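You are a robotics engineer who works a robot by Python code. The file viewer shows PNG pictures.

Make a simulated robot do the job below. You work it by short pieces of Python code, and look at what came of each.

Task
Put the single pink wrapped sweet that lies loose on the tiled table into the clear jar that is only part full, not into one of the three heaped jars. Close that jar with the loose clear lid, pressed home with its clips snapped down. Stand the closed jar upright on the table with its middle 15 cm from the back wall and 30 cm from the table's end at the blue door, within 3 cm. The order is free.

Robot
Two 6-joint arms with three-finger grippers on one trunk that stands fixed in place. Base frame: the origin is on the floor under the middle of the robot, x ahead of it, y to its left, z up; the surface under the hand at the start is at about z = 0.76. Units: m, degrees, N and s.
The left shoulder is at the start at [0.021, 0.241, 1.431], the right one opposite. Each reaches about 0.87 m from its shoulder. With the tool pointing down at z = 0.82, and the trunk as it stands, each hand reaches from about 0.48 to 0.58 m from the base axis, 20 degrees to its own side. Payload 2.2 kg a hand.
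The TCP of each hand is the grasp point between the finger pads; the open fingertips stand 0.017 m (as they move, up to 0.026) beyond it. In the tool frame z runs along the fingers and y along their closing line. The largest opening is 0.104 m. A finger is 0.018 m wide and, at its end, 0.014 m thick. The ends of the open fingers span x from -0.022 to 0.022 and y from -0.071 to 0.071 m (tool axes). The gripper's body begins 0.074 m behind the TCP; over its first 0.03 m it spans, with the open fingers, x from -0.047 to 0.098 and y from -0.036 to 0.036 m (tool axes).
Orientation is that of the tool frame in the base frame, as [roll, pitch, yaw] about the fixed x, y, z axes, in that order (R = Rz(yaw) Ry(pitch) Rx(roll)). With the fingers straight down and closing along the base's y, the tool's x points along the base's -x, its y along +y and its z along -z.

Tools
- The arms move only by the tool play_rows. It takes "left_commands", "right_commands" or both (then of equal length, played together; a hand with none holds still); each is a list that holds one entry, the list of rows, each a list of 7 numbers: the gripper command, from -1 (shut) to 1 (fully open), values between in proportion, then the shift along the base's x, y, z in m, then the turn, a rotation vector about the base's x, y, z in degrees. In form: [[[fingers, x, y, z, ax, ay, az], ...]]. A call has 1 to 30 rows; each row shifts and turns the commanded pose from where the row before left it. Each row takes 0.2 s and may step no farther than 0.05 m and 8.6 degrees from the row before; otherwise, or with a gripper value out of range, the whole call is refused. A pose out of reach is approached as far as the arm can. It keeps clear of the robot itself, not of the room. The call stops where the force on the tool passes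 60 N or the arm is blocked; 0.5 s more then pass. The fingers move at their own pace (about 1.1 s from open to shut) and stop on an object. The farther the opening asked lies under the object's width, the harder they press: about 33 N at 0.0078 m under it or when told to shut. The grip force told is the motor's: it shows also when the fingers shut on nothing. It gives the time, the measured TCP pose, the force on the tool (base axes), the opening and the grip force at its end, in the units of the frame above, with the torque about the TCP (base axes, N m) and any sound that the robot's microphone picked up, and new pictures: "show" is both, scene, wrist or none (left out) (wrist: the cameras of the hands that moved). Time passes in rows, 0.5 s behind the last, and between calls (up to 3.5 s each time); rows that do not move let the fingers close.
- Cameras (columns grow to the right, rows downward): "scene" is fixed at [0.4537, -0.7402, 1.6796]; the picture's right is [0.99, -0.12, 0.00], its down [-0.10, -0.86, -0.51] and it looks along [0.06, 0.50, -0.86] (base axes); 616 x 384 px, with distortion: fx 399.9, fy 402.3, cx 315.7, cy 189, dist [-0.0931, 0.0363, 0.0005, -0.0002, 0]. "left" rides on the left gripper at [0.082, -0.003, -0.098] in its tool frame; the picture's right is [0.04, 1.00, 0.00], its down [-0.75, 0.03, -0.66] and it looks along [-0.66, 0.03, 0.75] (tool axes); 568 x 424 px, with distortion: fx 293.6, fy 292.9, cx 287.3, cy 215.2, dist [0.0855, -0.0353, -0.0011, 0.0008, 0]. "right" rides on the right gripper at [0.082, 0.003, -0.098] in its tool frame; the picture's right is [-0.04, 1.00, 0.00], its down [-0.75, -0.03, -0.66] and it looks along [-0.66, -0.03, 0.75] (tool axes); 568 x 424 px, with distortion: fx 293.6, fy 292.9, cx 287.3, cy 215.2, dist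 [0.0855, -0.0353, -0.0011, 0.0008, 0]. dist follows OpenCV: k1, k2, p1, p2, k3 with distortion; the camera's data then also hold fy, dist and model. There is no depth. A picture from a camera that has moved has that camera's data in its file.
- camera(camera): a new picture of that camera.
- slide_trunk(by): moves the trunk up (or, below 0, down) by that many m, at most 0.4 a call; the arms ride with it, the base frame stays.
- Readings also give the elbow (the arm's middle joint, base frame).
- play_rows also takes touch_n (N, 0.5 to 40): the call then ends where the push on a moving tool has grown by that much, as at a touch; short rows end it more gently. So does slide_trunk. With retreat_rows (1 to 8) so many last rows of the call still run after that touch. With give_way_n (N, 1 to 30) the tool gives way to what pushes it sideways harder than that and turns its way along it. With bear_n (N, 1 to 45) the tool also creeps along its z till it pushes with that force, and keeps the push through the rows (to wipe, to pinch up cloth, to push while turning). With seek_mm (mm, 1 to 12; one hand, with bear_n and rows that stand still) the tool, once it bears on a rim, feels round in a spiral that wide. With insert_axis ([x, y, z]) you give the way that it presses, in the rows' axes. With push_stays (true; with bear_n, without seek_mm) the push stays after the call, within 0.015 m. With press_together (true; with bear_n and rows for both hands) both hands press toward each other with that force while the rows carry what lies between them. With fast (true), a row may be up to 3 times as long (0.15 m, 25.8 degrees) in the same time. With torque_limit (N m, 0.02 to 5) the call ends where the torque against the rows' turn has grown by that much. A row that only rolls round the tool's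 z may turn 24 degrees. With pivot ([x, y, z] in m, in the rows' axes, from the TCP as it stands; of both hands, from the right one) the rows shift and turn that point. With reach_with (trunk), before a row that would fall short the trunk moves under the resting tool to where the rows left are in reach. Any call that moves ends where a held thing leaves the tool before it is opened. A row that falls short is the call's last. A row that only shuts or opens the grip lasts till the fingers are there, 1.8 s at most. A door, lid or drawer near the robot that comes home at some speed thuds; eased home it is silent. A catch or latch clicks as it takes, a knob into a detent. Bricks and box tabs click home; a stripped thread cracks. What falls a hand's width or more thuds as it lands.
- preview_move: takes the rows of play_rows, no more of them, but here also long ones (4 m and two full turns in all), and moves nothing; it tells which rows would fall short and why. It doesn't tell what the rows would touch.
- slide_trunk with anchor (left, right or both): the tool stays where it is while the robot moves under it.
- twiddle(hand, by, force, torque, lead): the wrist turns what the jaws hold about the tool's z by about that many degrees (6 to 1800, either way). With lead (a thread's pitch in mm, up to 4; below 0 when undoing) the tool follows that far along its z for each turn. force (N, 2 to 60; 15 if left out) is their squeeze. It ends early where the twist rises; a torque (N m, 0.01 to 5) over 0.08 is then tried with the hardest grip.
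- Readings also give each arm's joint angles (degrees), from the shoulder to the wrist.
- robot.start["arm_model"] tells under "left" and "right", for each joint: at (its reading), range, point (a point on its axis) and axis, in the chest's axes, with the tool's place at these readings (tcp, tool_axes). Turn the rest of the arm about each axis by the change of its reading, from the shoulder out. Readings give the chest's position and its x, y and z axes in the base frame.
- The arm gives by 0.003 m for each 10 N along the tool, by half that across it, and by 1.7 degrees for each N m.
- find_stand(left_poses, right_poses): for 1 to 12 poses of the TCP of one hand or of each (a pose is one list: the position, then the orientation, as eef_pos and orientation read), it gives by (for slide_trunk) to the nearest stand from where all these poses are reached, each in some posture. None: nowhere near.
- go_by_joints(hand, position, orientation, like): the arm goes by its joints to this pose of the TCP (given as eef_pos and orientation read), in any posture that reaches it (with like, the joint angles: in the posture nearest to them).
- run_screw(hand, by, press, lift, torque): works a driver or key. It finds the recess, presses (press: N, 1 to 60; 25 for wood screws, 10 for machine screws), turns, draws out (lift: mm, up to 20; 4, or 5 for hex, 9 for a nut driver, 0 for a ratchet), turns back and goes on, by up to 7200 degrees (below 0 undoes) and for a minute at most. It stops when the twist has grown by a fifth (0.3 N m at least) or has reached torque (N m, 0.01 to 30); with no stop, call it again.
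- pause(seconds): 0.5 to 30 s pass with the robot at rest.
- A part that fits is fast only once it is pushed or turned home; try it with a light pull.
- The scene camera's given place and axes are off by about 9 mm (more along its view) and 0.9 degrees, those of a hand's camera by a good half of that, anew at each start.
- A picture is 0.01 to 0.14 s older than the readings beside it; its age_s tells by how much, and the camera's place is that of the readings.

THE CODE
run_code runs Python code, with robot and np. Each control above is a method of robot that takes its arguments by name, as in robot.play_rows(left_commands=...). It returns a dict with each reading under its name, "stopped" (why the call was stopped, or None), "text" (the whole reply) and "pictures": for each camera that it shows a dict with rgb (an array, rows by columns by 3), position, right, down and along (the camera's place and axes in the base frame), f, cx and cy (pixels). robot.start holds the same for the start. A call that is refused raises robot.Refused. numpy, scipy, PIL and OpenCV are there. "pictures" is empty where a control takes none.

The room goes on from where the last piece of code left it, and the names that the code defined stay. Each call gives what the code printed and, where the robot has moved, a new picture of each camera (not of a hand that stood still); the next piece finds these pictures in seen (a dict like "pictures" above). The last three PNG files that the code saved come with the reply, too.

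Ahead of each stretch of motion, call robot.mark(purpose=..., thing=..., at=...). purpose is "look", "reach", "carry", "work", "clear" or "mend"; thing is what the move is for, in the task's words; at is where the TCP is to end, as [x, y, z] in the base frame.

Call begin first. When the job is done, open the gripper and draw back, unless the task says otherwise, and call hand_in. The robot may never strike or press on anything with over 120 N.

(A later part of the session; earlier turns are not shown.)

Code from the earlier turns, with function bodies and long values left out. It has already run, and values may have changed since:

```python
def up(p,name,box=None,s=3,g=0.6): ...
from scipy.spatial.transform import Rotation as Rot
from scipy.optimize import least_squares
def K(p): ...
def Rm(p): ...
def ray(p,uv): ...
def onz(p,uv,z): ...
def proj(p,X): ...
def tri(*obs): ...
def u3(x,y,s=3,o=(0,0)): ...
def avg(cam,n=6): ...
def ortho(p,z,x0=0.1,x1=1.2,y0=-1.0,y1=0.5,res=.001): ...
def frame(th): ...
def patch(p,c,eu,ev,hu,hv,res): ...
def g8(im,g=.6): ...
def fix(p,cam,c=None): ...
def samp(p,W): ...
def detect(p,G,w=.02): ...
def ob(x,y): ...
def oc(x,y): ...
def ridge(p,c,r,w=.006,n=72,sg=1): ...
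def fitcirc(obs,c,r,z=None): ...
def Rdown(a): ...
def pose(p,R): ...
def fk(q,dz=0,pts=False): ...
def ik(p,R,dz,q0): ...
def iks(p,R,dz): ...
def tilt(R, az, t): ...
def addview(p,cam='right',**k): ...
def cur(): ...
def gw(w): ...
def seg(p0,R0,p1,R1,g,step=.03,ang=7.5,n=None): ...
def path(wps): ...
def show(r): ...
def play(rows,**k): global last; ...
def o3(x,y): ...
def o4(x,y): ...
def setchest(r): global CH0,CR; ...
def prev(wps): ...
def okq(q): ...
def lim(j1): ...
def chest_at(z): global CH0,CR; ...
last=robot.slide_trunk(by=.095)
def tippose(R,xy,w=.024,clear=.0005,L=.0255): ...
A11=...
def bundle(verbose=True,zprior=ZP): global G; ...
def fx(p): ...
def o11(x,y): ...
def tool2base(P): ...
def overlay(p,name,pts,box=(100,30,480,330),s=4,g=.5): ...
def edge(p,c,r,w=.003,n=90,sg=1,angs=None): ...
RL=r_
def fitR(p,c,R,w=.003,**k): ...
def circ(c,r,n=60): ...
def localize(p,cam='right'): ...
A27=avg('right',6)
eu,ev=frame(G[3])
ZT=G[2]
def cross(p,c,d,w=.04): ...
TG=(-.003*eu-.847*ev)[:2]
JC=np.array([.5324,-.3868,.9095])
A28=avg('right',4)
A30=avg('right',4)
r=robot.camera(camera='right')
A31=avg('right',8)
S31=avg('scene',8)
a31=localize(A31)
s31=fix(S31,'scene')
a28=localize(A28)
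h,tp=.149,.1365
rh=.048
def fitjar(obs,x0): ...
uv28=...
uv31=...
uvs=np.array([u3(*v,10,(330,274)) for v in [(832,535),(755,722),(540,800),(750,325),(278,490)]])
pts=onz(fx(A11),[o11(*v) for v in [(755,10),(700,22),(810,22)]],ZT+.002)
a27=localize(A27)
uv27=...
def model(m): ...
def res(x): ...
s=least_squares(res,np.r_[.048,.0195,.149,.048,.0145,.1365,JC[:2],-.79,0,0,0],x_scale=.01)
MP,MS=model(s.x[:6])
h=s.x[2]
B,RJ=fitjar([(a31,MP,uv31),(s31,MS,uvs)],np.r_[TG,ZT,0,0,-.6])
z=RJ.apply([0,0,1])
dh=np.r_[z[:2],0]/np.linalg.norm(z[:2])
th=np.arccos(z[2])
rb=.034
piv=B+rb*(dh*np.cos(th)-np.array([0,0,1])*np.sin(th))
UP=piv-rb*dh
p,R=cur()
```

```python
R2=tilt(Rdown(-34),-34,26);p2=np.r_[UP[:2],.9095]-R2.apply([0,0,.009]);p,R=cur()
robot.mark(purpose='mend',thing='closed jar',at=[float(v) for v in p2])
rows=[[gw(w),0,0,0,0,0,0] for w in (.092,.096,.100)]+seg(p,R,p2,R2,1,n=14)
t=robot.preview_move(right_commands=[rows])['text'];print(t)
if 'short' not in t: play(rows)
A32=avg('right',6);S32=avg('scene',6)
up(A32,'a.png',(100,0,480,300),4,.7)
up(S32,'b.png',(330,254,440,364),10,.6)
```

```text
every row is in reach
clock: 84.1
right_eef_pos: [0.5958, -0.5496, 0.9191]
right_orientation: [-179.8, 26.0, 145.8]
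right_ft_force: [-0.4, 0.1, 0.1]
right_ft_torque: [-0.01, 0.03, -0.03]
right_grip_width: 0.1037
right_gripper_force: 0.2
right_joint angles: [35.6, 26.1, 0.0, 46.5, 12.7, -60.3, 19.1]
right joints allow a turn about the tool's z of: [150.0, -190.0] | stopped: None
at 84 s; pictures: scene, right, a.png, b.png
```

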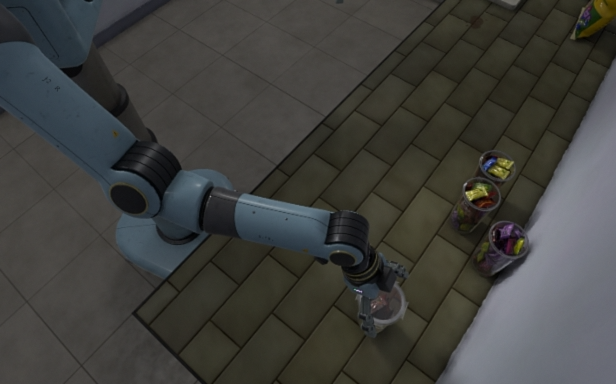

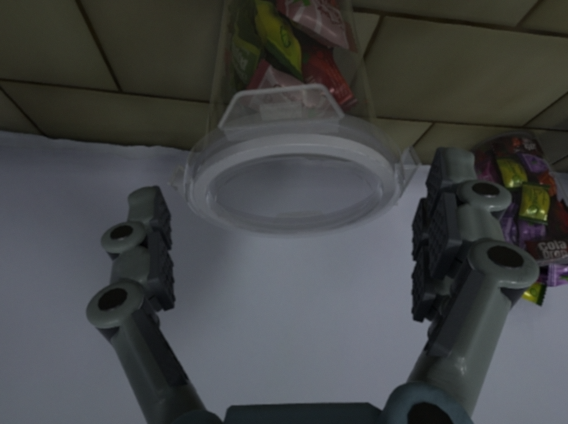

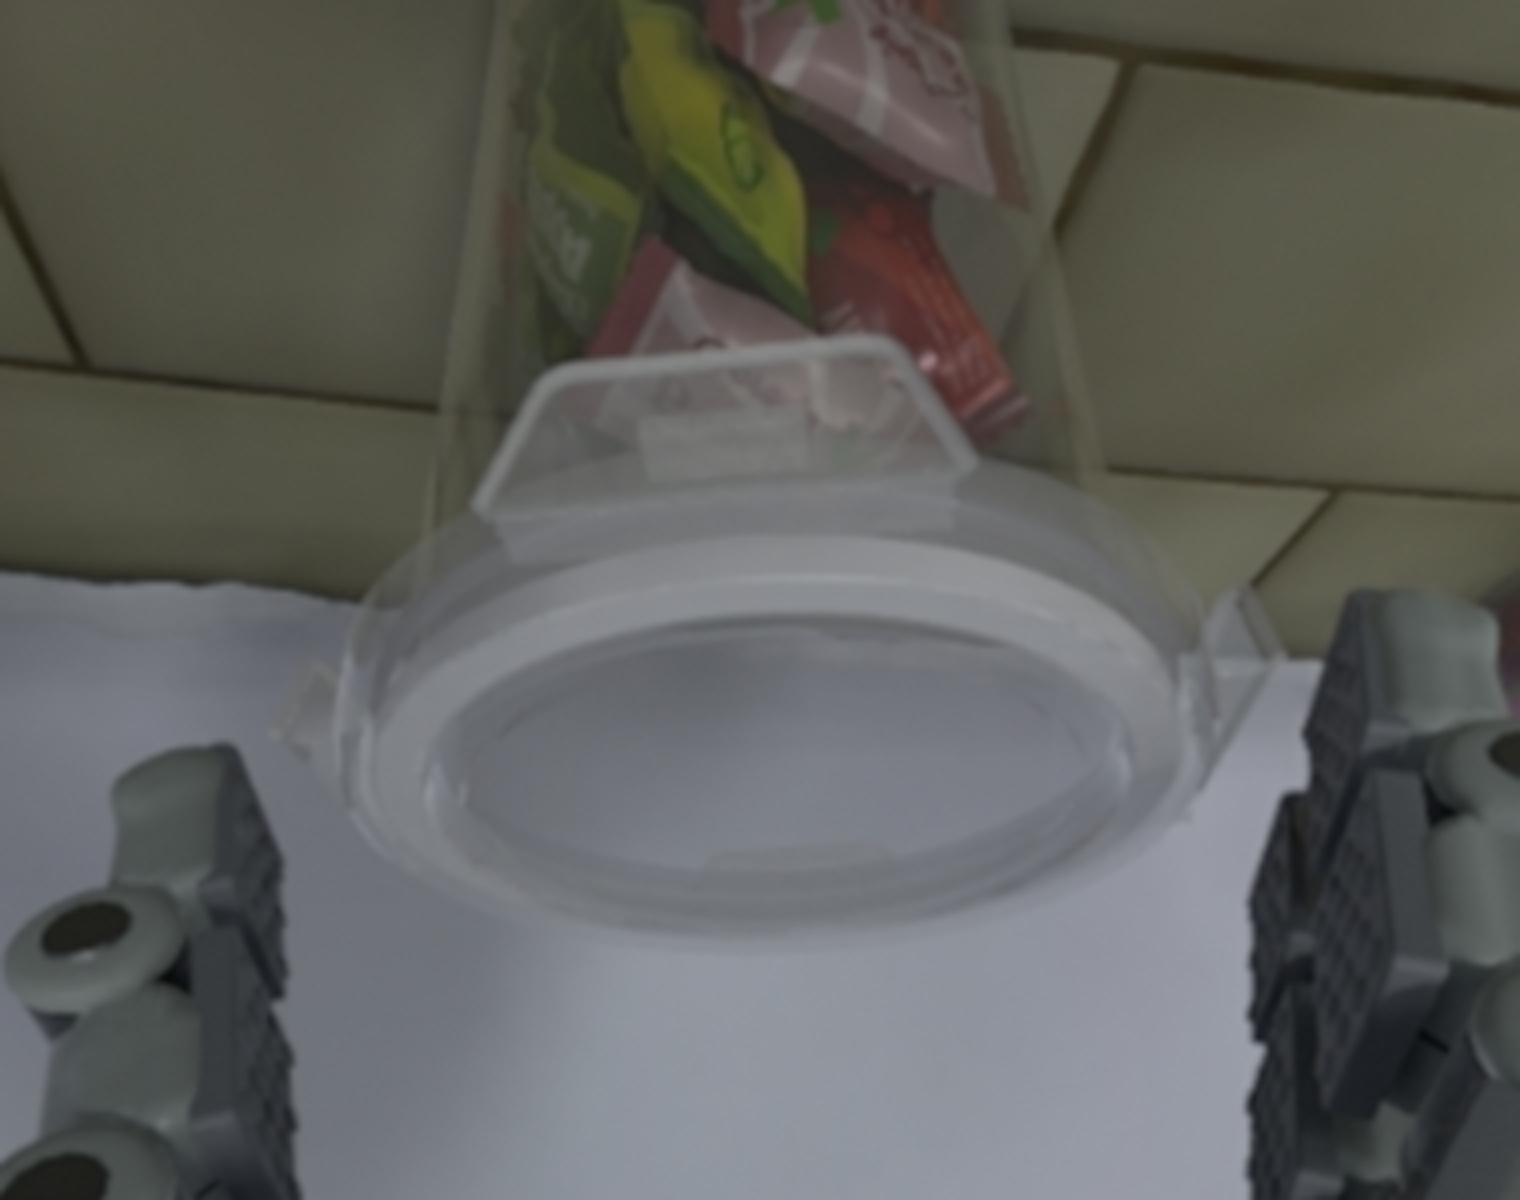

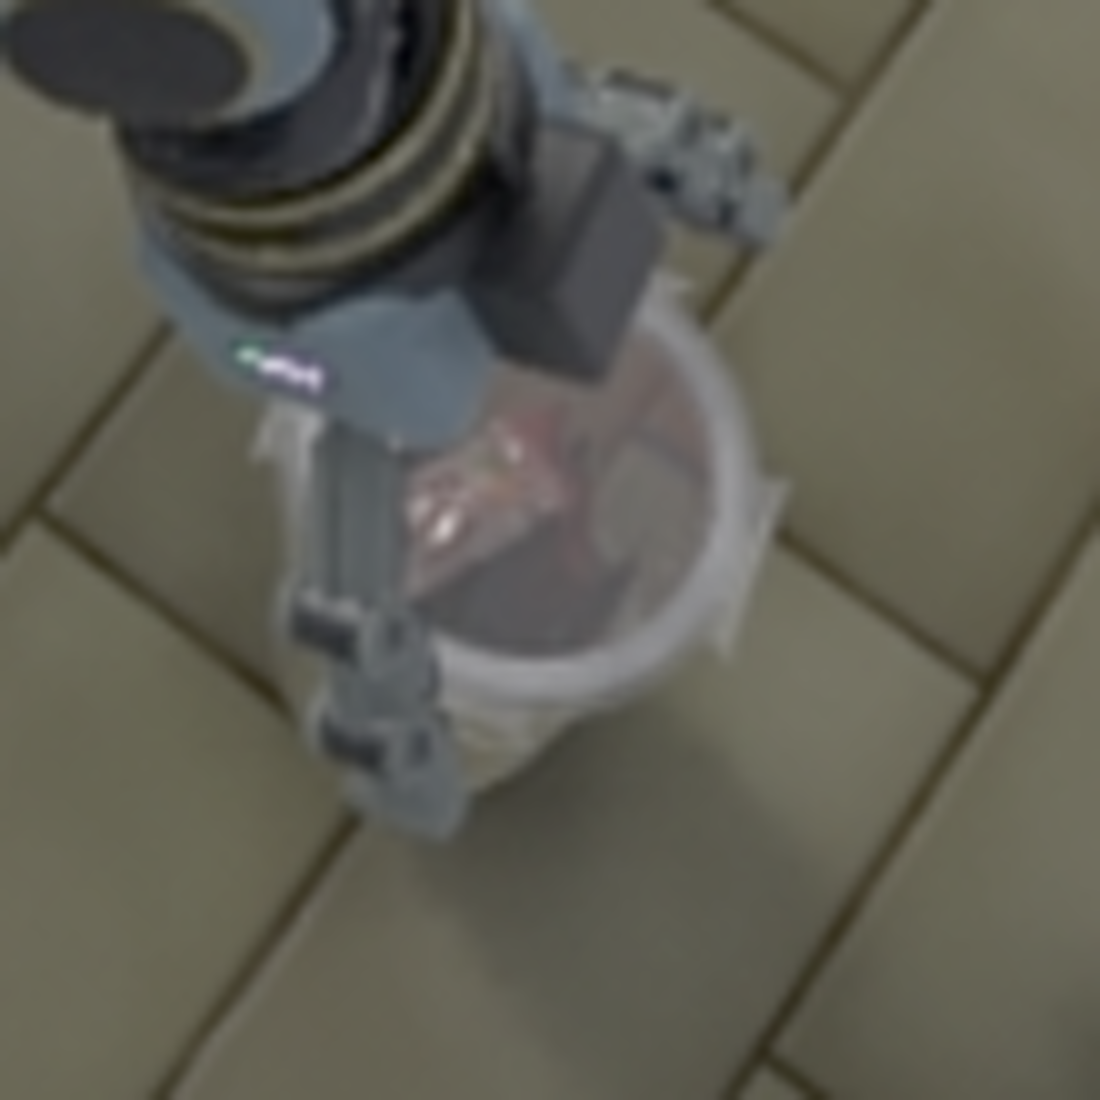

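```python
a32=localize(A32);s32=fix(S32,'scene')
uv32=np.array([u3(*v,4,(100,0)) for v in [(474,511),(977,464),(548,370),(893,337),(273,740),(318,662),(1283,657),(1240,585)]])
uvs=np.array([u3(*v,10,(330,254)) for v in [(790,485),(725,658),(692,285),(255,455)]])
B,RJ=fitjar([(a32,MP,uv32),(s32,MS[[0,1,3,4]],uvs)],np.r_[UP,0,0,-.5])
B2,RJ2=fitjar([(fix(A32,'right'),MP,uv32)],np.r_[UP,0,0,-.5])
print('off',B[:2]-TG)
p,R=cur();print('corners in tool frame\n',R.inv().apply(B2+RJ2.apply(np.r_[MP[4:],MS[2:4]])-p))
```

```text
loc 11 [-0.3  0.1  1.2 -1.3 -0.8  0.6]
base [ 0.598  -0.5531  0.7612] top [ 0.5965 -0.551   0.9101] tilt 0.9726654477023954 az 124.53242078908457 yaw -30.509143552266362 res [ 0.5  0.1 -0.2  0.2  1.4 -0.2 -1.7 -0.6  0.1  0.3 -1.7 -0.2  0.   1.1  0.4 -0.6  0.2 -0.3  0.8  0.2  0.1 -0.3  0.   0.3]
base [ 0.5974 -0.552   0.7614] top [ 0.5958 -0.55    0.9103] tilt 0.9834486173189368 az 127.78973382642575 yaw -30.378917497818826 res [ 0.6  0.1 -0.4  0.1  1.4 -0.1 -1.8 -0.5  0.3  0.3 -1.5 -0.1  0.   1.1  0.5 -0.6]
off [-0.0002  0.0465]
corners in tool frame
 [[ 0.0171 -0.0496  0.0016]
 [ 0.0176 -0.0495  0.0156]
 [ 0.0232  0.0466 -0.001 ]
 [ 0.0237  0.0471  0.013 ]
 [-0.0159 -0.0472  0.017 ]
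 [-0.0099  0.049   0.0144]]
at 84 s; pictures: none, as the robot has not moved
```

```python
R3=tilt(Rdown(-30.4),-30.4,24);p3=np.array([.5960,-.5501,.9098])-R3.apply([0,0,.0105])
d=np.r_[TG-[.5967,-.5512],0]
g=gw(.091)
t=prev([(p3,R3,1),(p3+d+[0,0,.004],R3,1,.005),(p3+d-[0,0,.002],R3,1,.002)]);print(t)
if 'short' not in t:
    robot.mark(purpose='mend',thing='closed jar',at=[float(v) for v in p3])
    play(path([(p3,R3,1,.01,2)])+[[gw(.1),0,0,0,0,0,0],[gw(.096),0,0,0,0,0,0]]+[[g,0,0,0,0,0,0]]*3);print(p3)
    A33=avg('right',4);up(A33,'a.png',(100,0,480,300),4,.7)
```

```text
every row is in reach
clock: 86.4
right_eef_pos: [0.5928, -0.5494, 0.9203]
right_orientation: [179.7, 24.0, 149.7]
right_ft_force: [0.4, -0.1, 2.0]
right_mean force: [0.18, 0.1, 0.48]
right_ft_torque: [-0.02, 0.02, -0.01]
right_grip_width: 0.0929
right_gripper_force: 3.9
right_joint angles: [35.7, 27.0, 0.0, 46.5, 16.5, -62.0, 13.6]
right joints allow a turn about the tool's z of: [150.0, -180.0] | stopped: None 

[ 0.5923 -0.5479  0.9194]
at 86 s; pictures: scene, right, a.png
```

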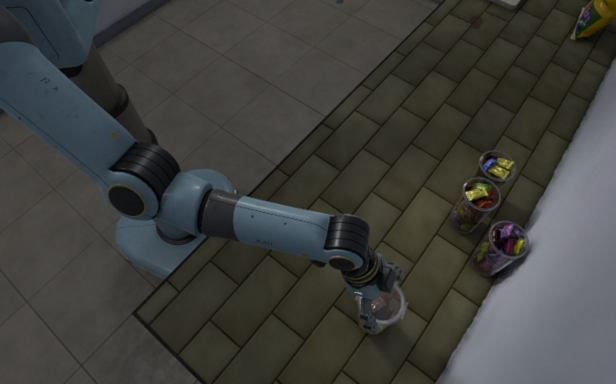

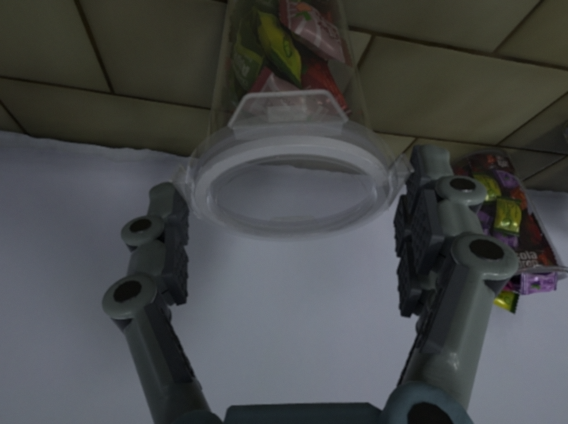

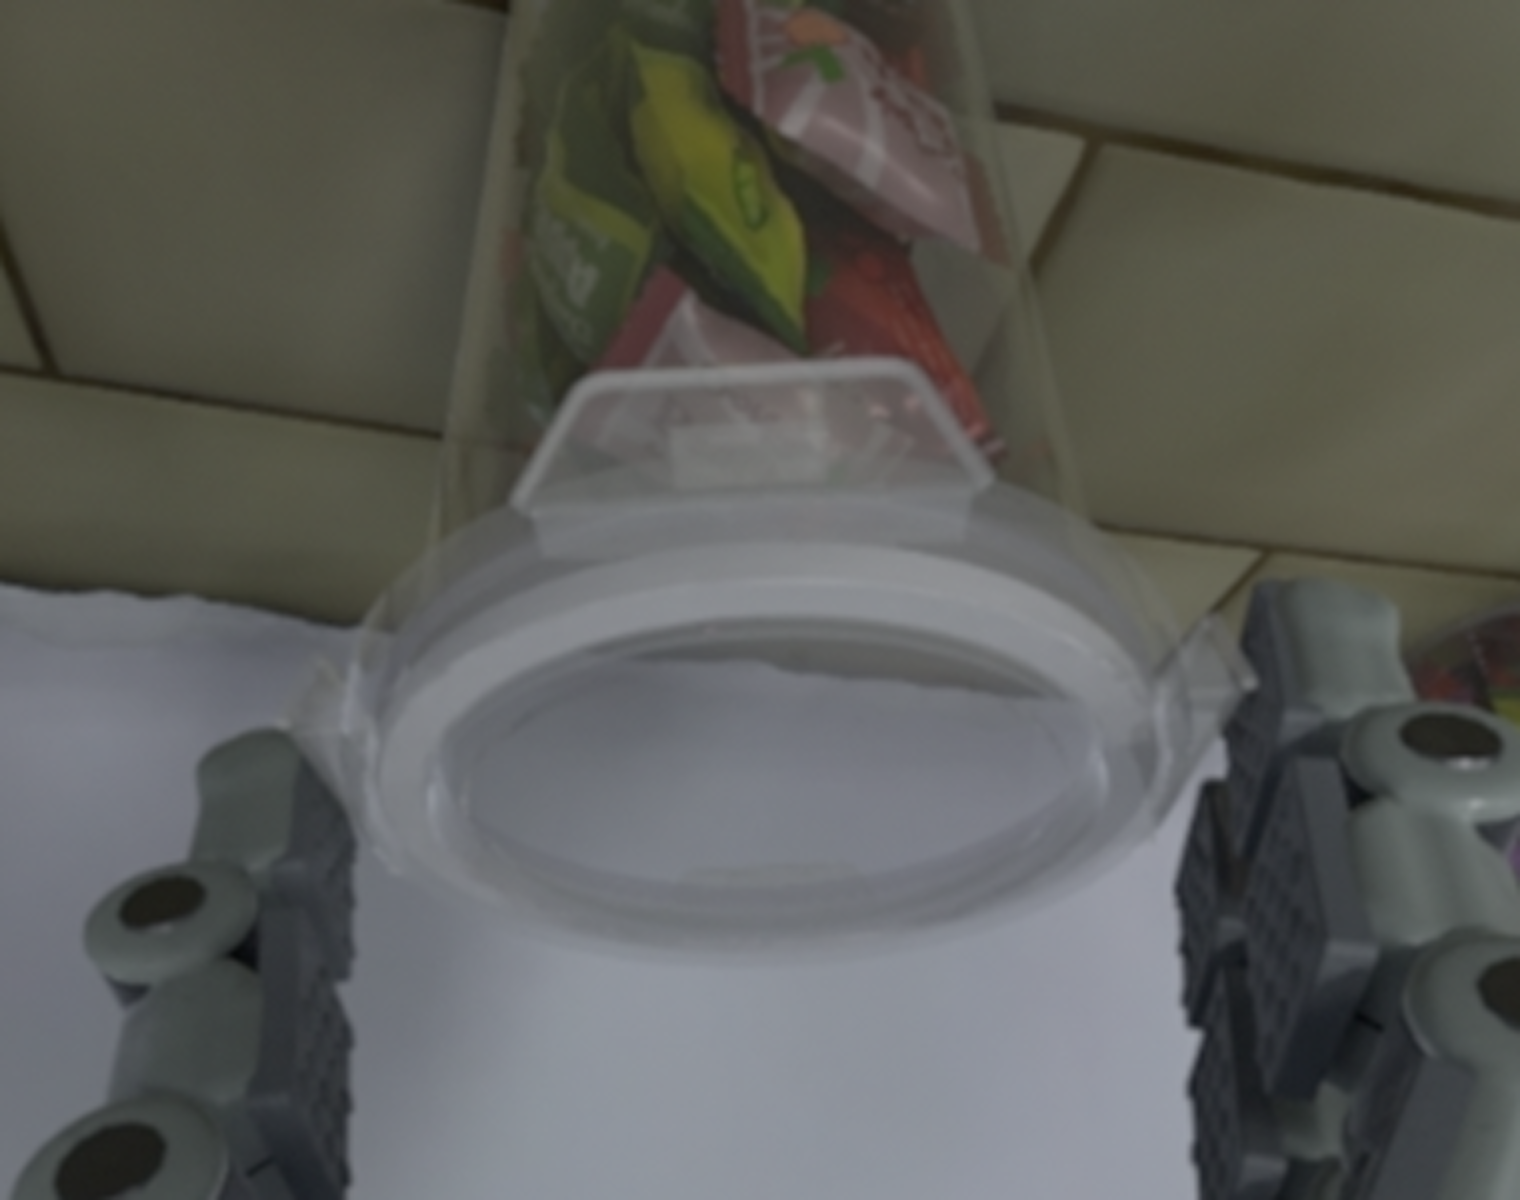

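```python
g=gw(.0879);pg,Rg=cur();d=np.array([.0012,-.0475,0])
robot.mark(purpose='carry',thing='closed jar',at=[float(v) for v in pg+d])
rows=[[g,0,0,0,0,0,0]]*2+[[g,0,0,.0028,0,0,0]]*2+[[g,*map(float,d/11),0,0,0]]*11
play(rows)
A34=avg('right',4);up(A34,'a.png',(100,0,480,300),4,.7)
```

```text
clock: 90.0
right_eef_pos: [0.5944, -0.5968, 0.9262]
right_orientation: [179.7, 23.9, 149.5]
right_ft_force: [0.2, -0.1, -0.6]
right_ft_torque: [0.05, 0.03, -0.02]
right_grip_width: 0.0929
right_gripper_force: 15.1
right_joint angles: [43.1, 29.9, 0.0, 32.4, 19.6, -56.2, 5.9]
right joints allow a turn about the tool's z of: [160.0, -170.0] | stopped: None
at 90 s; pictures: scene, right, a.png
```

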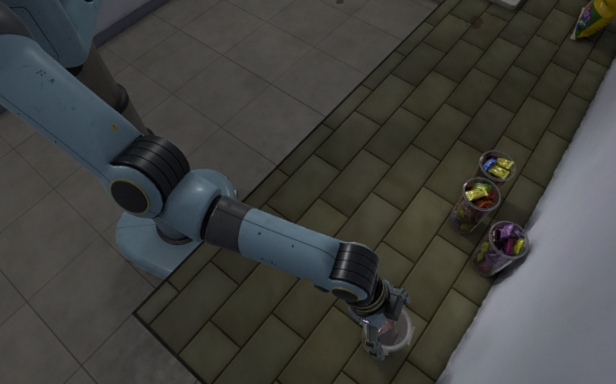

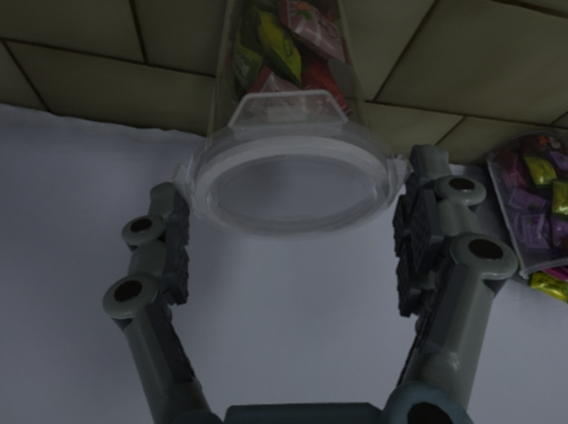

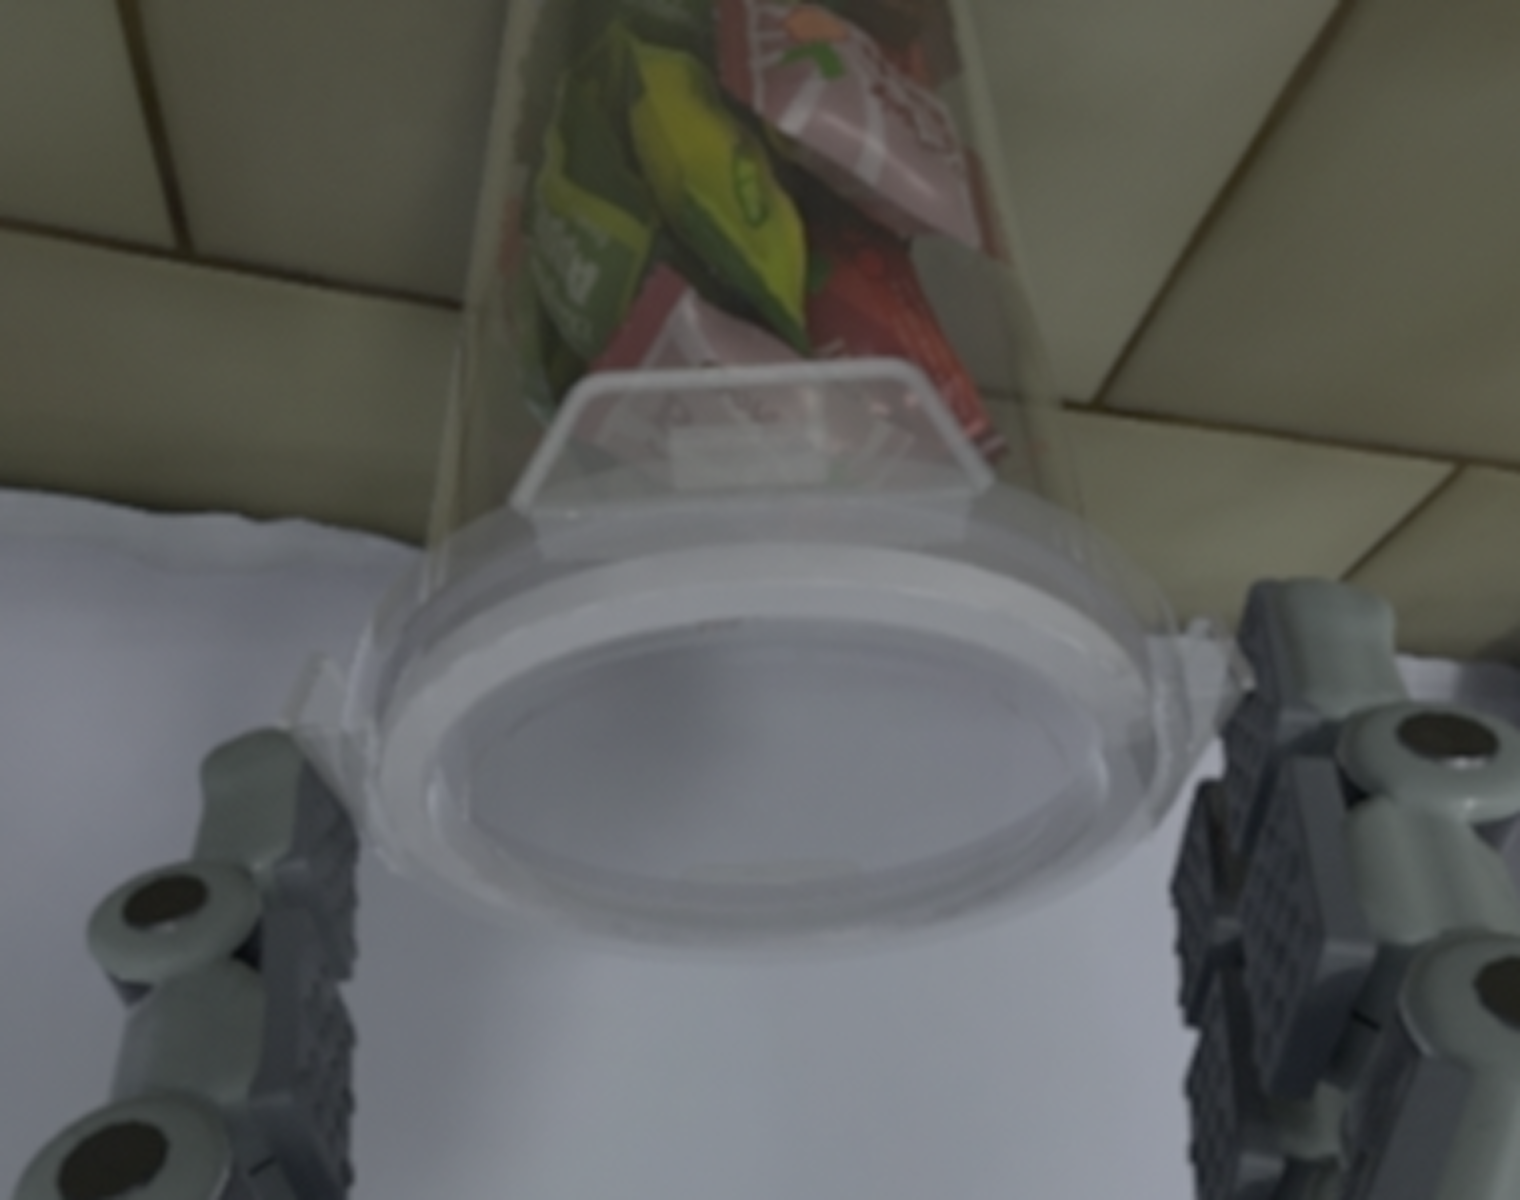

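```python
play([[g,0,0,-.0012,0,0,0]]*7,touch_n=3)
if last['right_eef_pos'][2]<pg[2]+.0015:
    robot.mark(purpose='clear',thing='closed jar',at=[.49,-.52,1.02])
    play([[gw(.095),0,0,0,0,0,0],[gw(.099),0,0,0,0,0,0],[1,0,0,0,0,0,0]])
A35=avg('right',4);up(A35,'a.png',(100,0,480,300),4,.7)
```

```text
clock: 91.9
right_eef_pos: [0.5933, -0.5953, 0.9213]
right_orientation: [179.8, 23.9, 149.5]
right_ft_force: [0.4, 0.7, -1.5]
right_ft_torque: [-0.02, 0.02, 0.03]
right_grip_width: 0.0929
right_gripper_force: 14.5
right_joint angles: [43.4, 29.7, 0.0, 31.1, 19.5, -55.2, 5.6]
right joints allow a turn about the tool's z of: [160.0, -170.0]
stopped in row 7 (right hand): the force on the tool changed by as much as was asked; the commanded pose now lies on the row's line, as far along as the tool got | stopped: stopped in row 7 (right hand): the force on the tool changed by as much as was asked; the commanded pose now lies on the row's line, as far along as the tool got 

clock: 92.6
right_eef_pos: [0.5937, -0.5953, 0.9212]
right_orientation: [179.8, 23.8, 149.5]
right_ft_force: [-0.5, -0.5, -0.2]
right_mean force: [0.15, 0.06, 0.09]
right_ft_torque: [-0.03, -0.03, 0.02]
right_grip_width: 0.1039
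right_gripper_force: 0.0
right_joint angles: [43.7, 29.6, 0.0, 30.7, 19.3, -55.1, 5.6]
right joints allow a turn about the tool's z of: [160.0, -170.0] | stopped: None
at 93 s; pictures: scene, right, a.png
```

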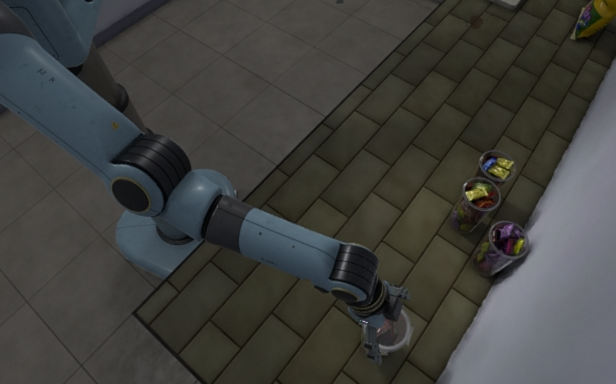

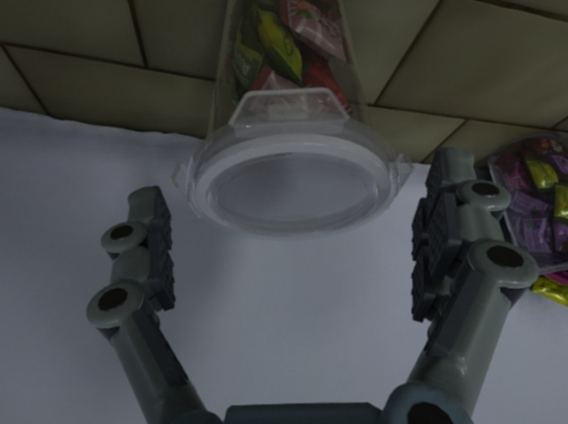

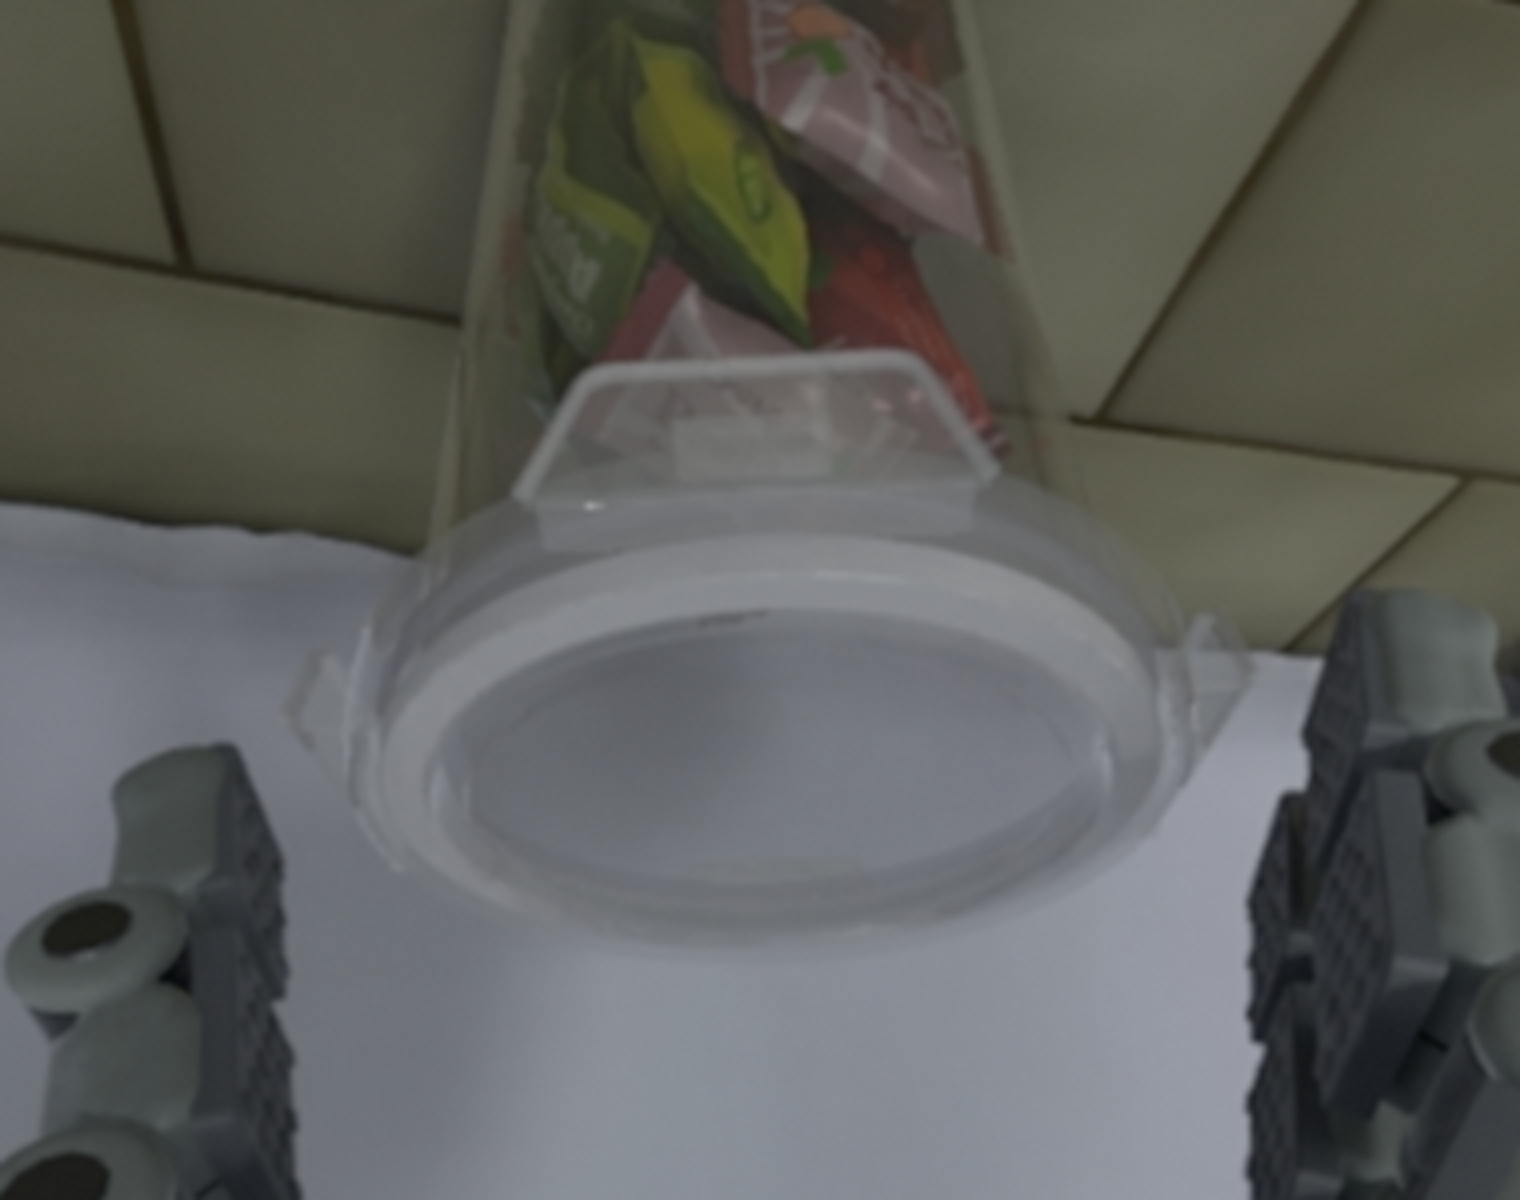

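```python
p,R=cur()
W=[(p-R.apply([0,0,.05]),R,1,.013),([.49,-.52,1.02],tilt(Rdown(-30.4),-30.4,12),1,.025)]
t=prev(W);print(t)
if 'short' not in t: play(path(W))
A36=avg('right',8);S36=avg('scene',8);a=localize(A36);s_=fix(S36,'scene')
c,r_=np.r_[TG,.913],RL
for it in range(3):
    x,e=fitcirc([(q,edge(q,c,r_,.005)) for q in (a,s_)],c,r_);c,r_=x[:3],x[3]
print('lid',x,e,'from end',c@eu+.305,'from wall',c@ev+.996)
up(A36,'a.png',(170,0,420,220),5,.65);up(S36,'b.png',(330,274,440,384),9,.6);up(S36,'c.png',s=2)
```

```text
every row is in reach
clock: 94.9
right_eef_pos: [0.4901, -0.5206, 1.0203]
right_orientation: [-179.9, 12.6, 149.7]
right_ft_force: [0.8, -0.7, -0.6]
right_ft_torque: [-0.03, 0.0, -0.01]
right_grip_width: 0.1039
right_gripper_force: 0.0
right_joint angles: [20.3, 39.6, 0.0, 85.0, 32.8, -94.9, 26.0]
right joints allow a turn about the tool's z of: [140.0, -190.0] | stopped: None 

loc 38 [-0.5 -0.3 -0.3 -4.9 -2.  -2.5]
lid [ 0.5958 -0.5975  0.9133  0.0372] 0.19609728562907866 from end 0.3017886146322818 from wall 0.15218172959433096
at 95 s; pictures: scene, right, a.png, b.png, c.png
```

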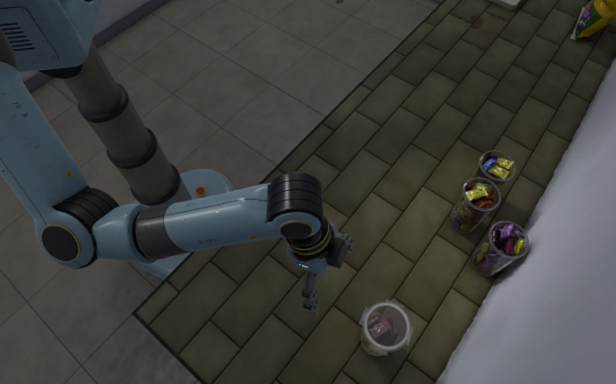

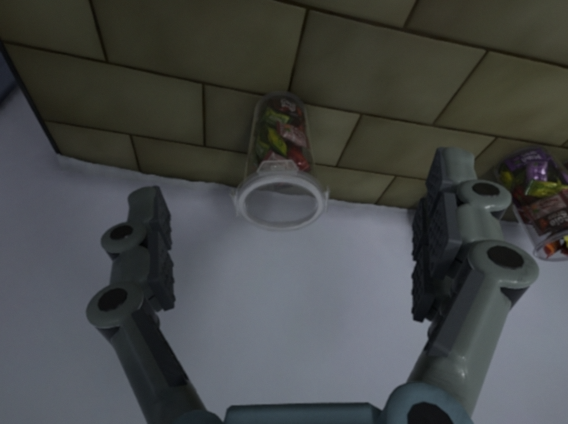

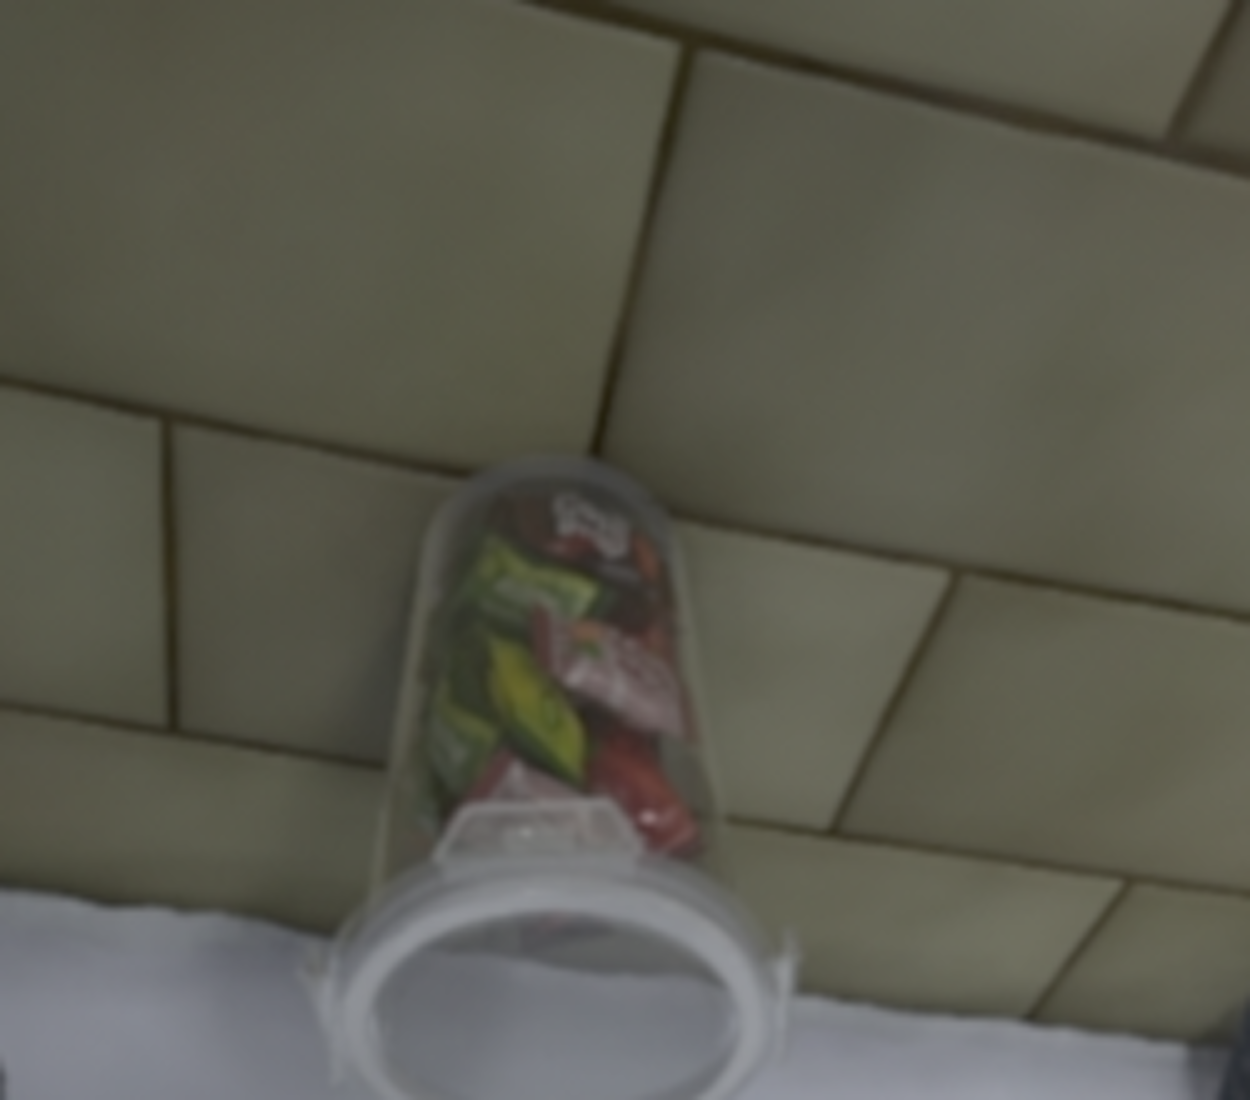

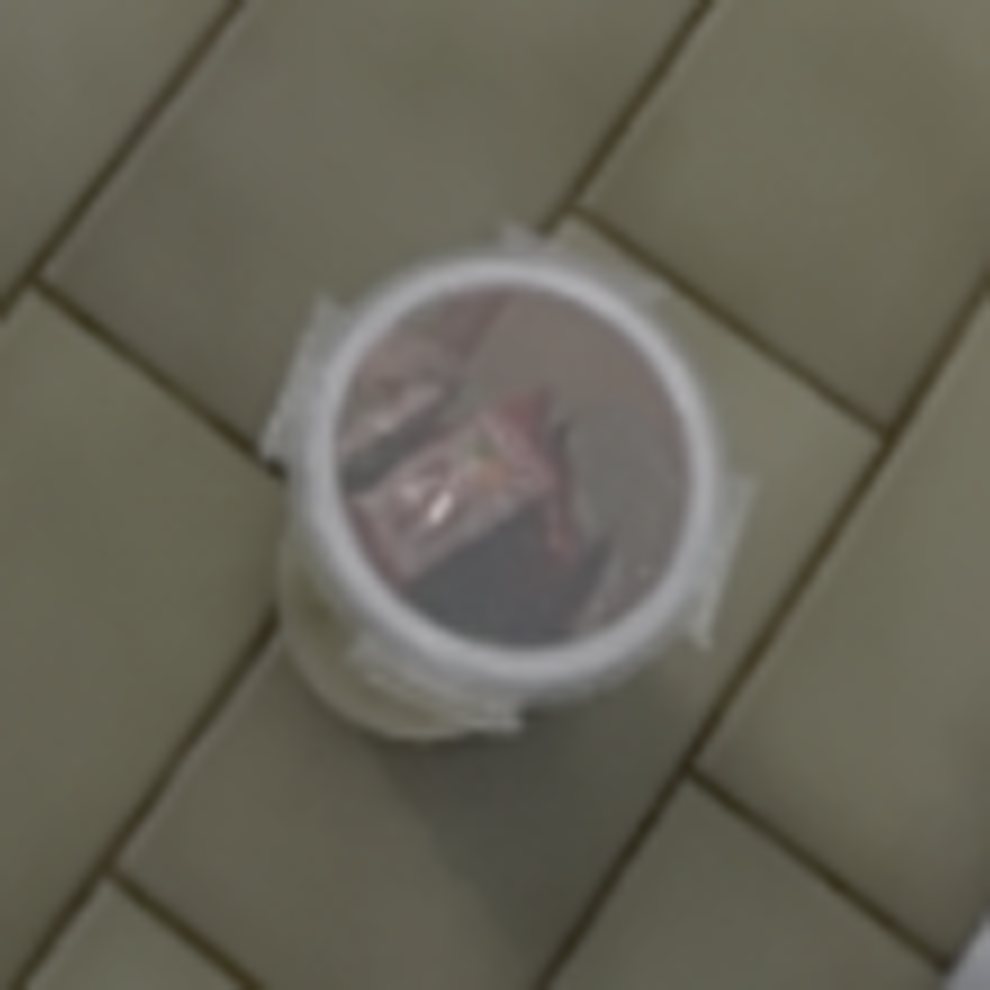

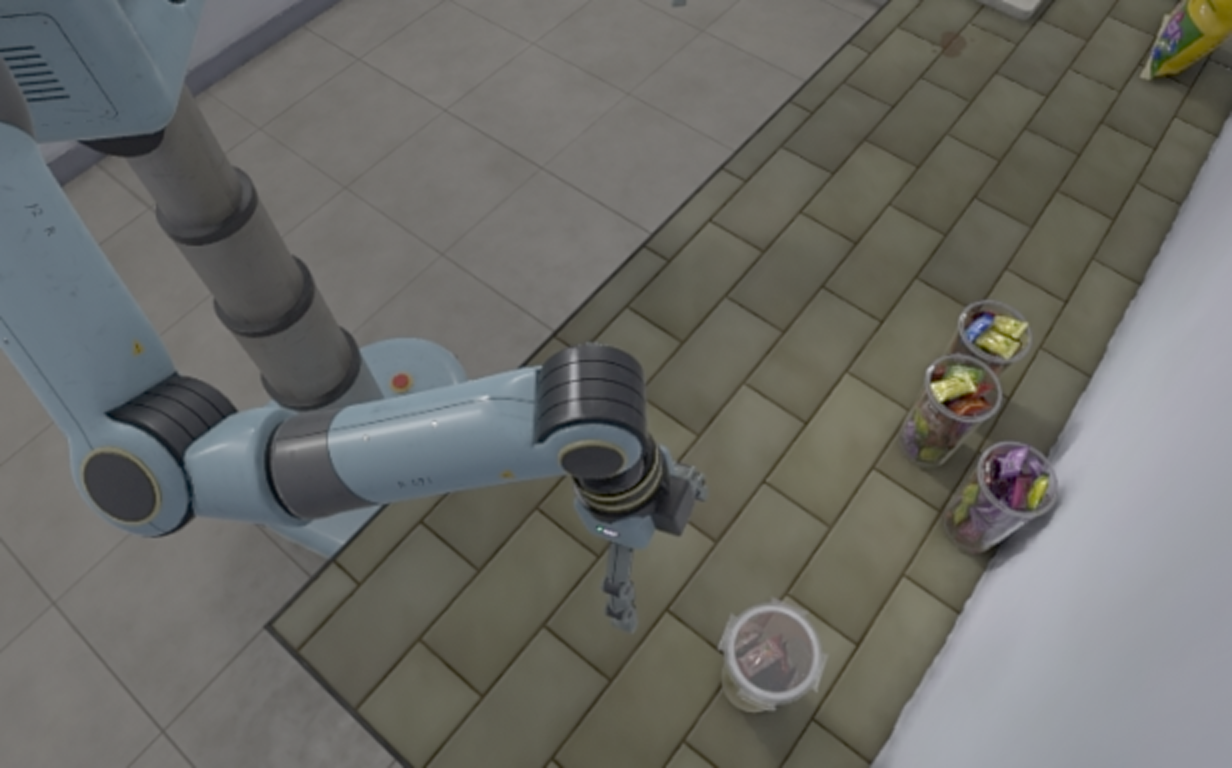

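Request:
hand_in()

```text
Handed in.
```

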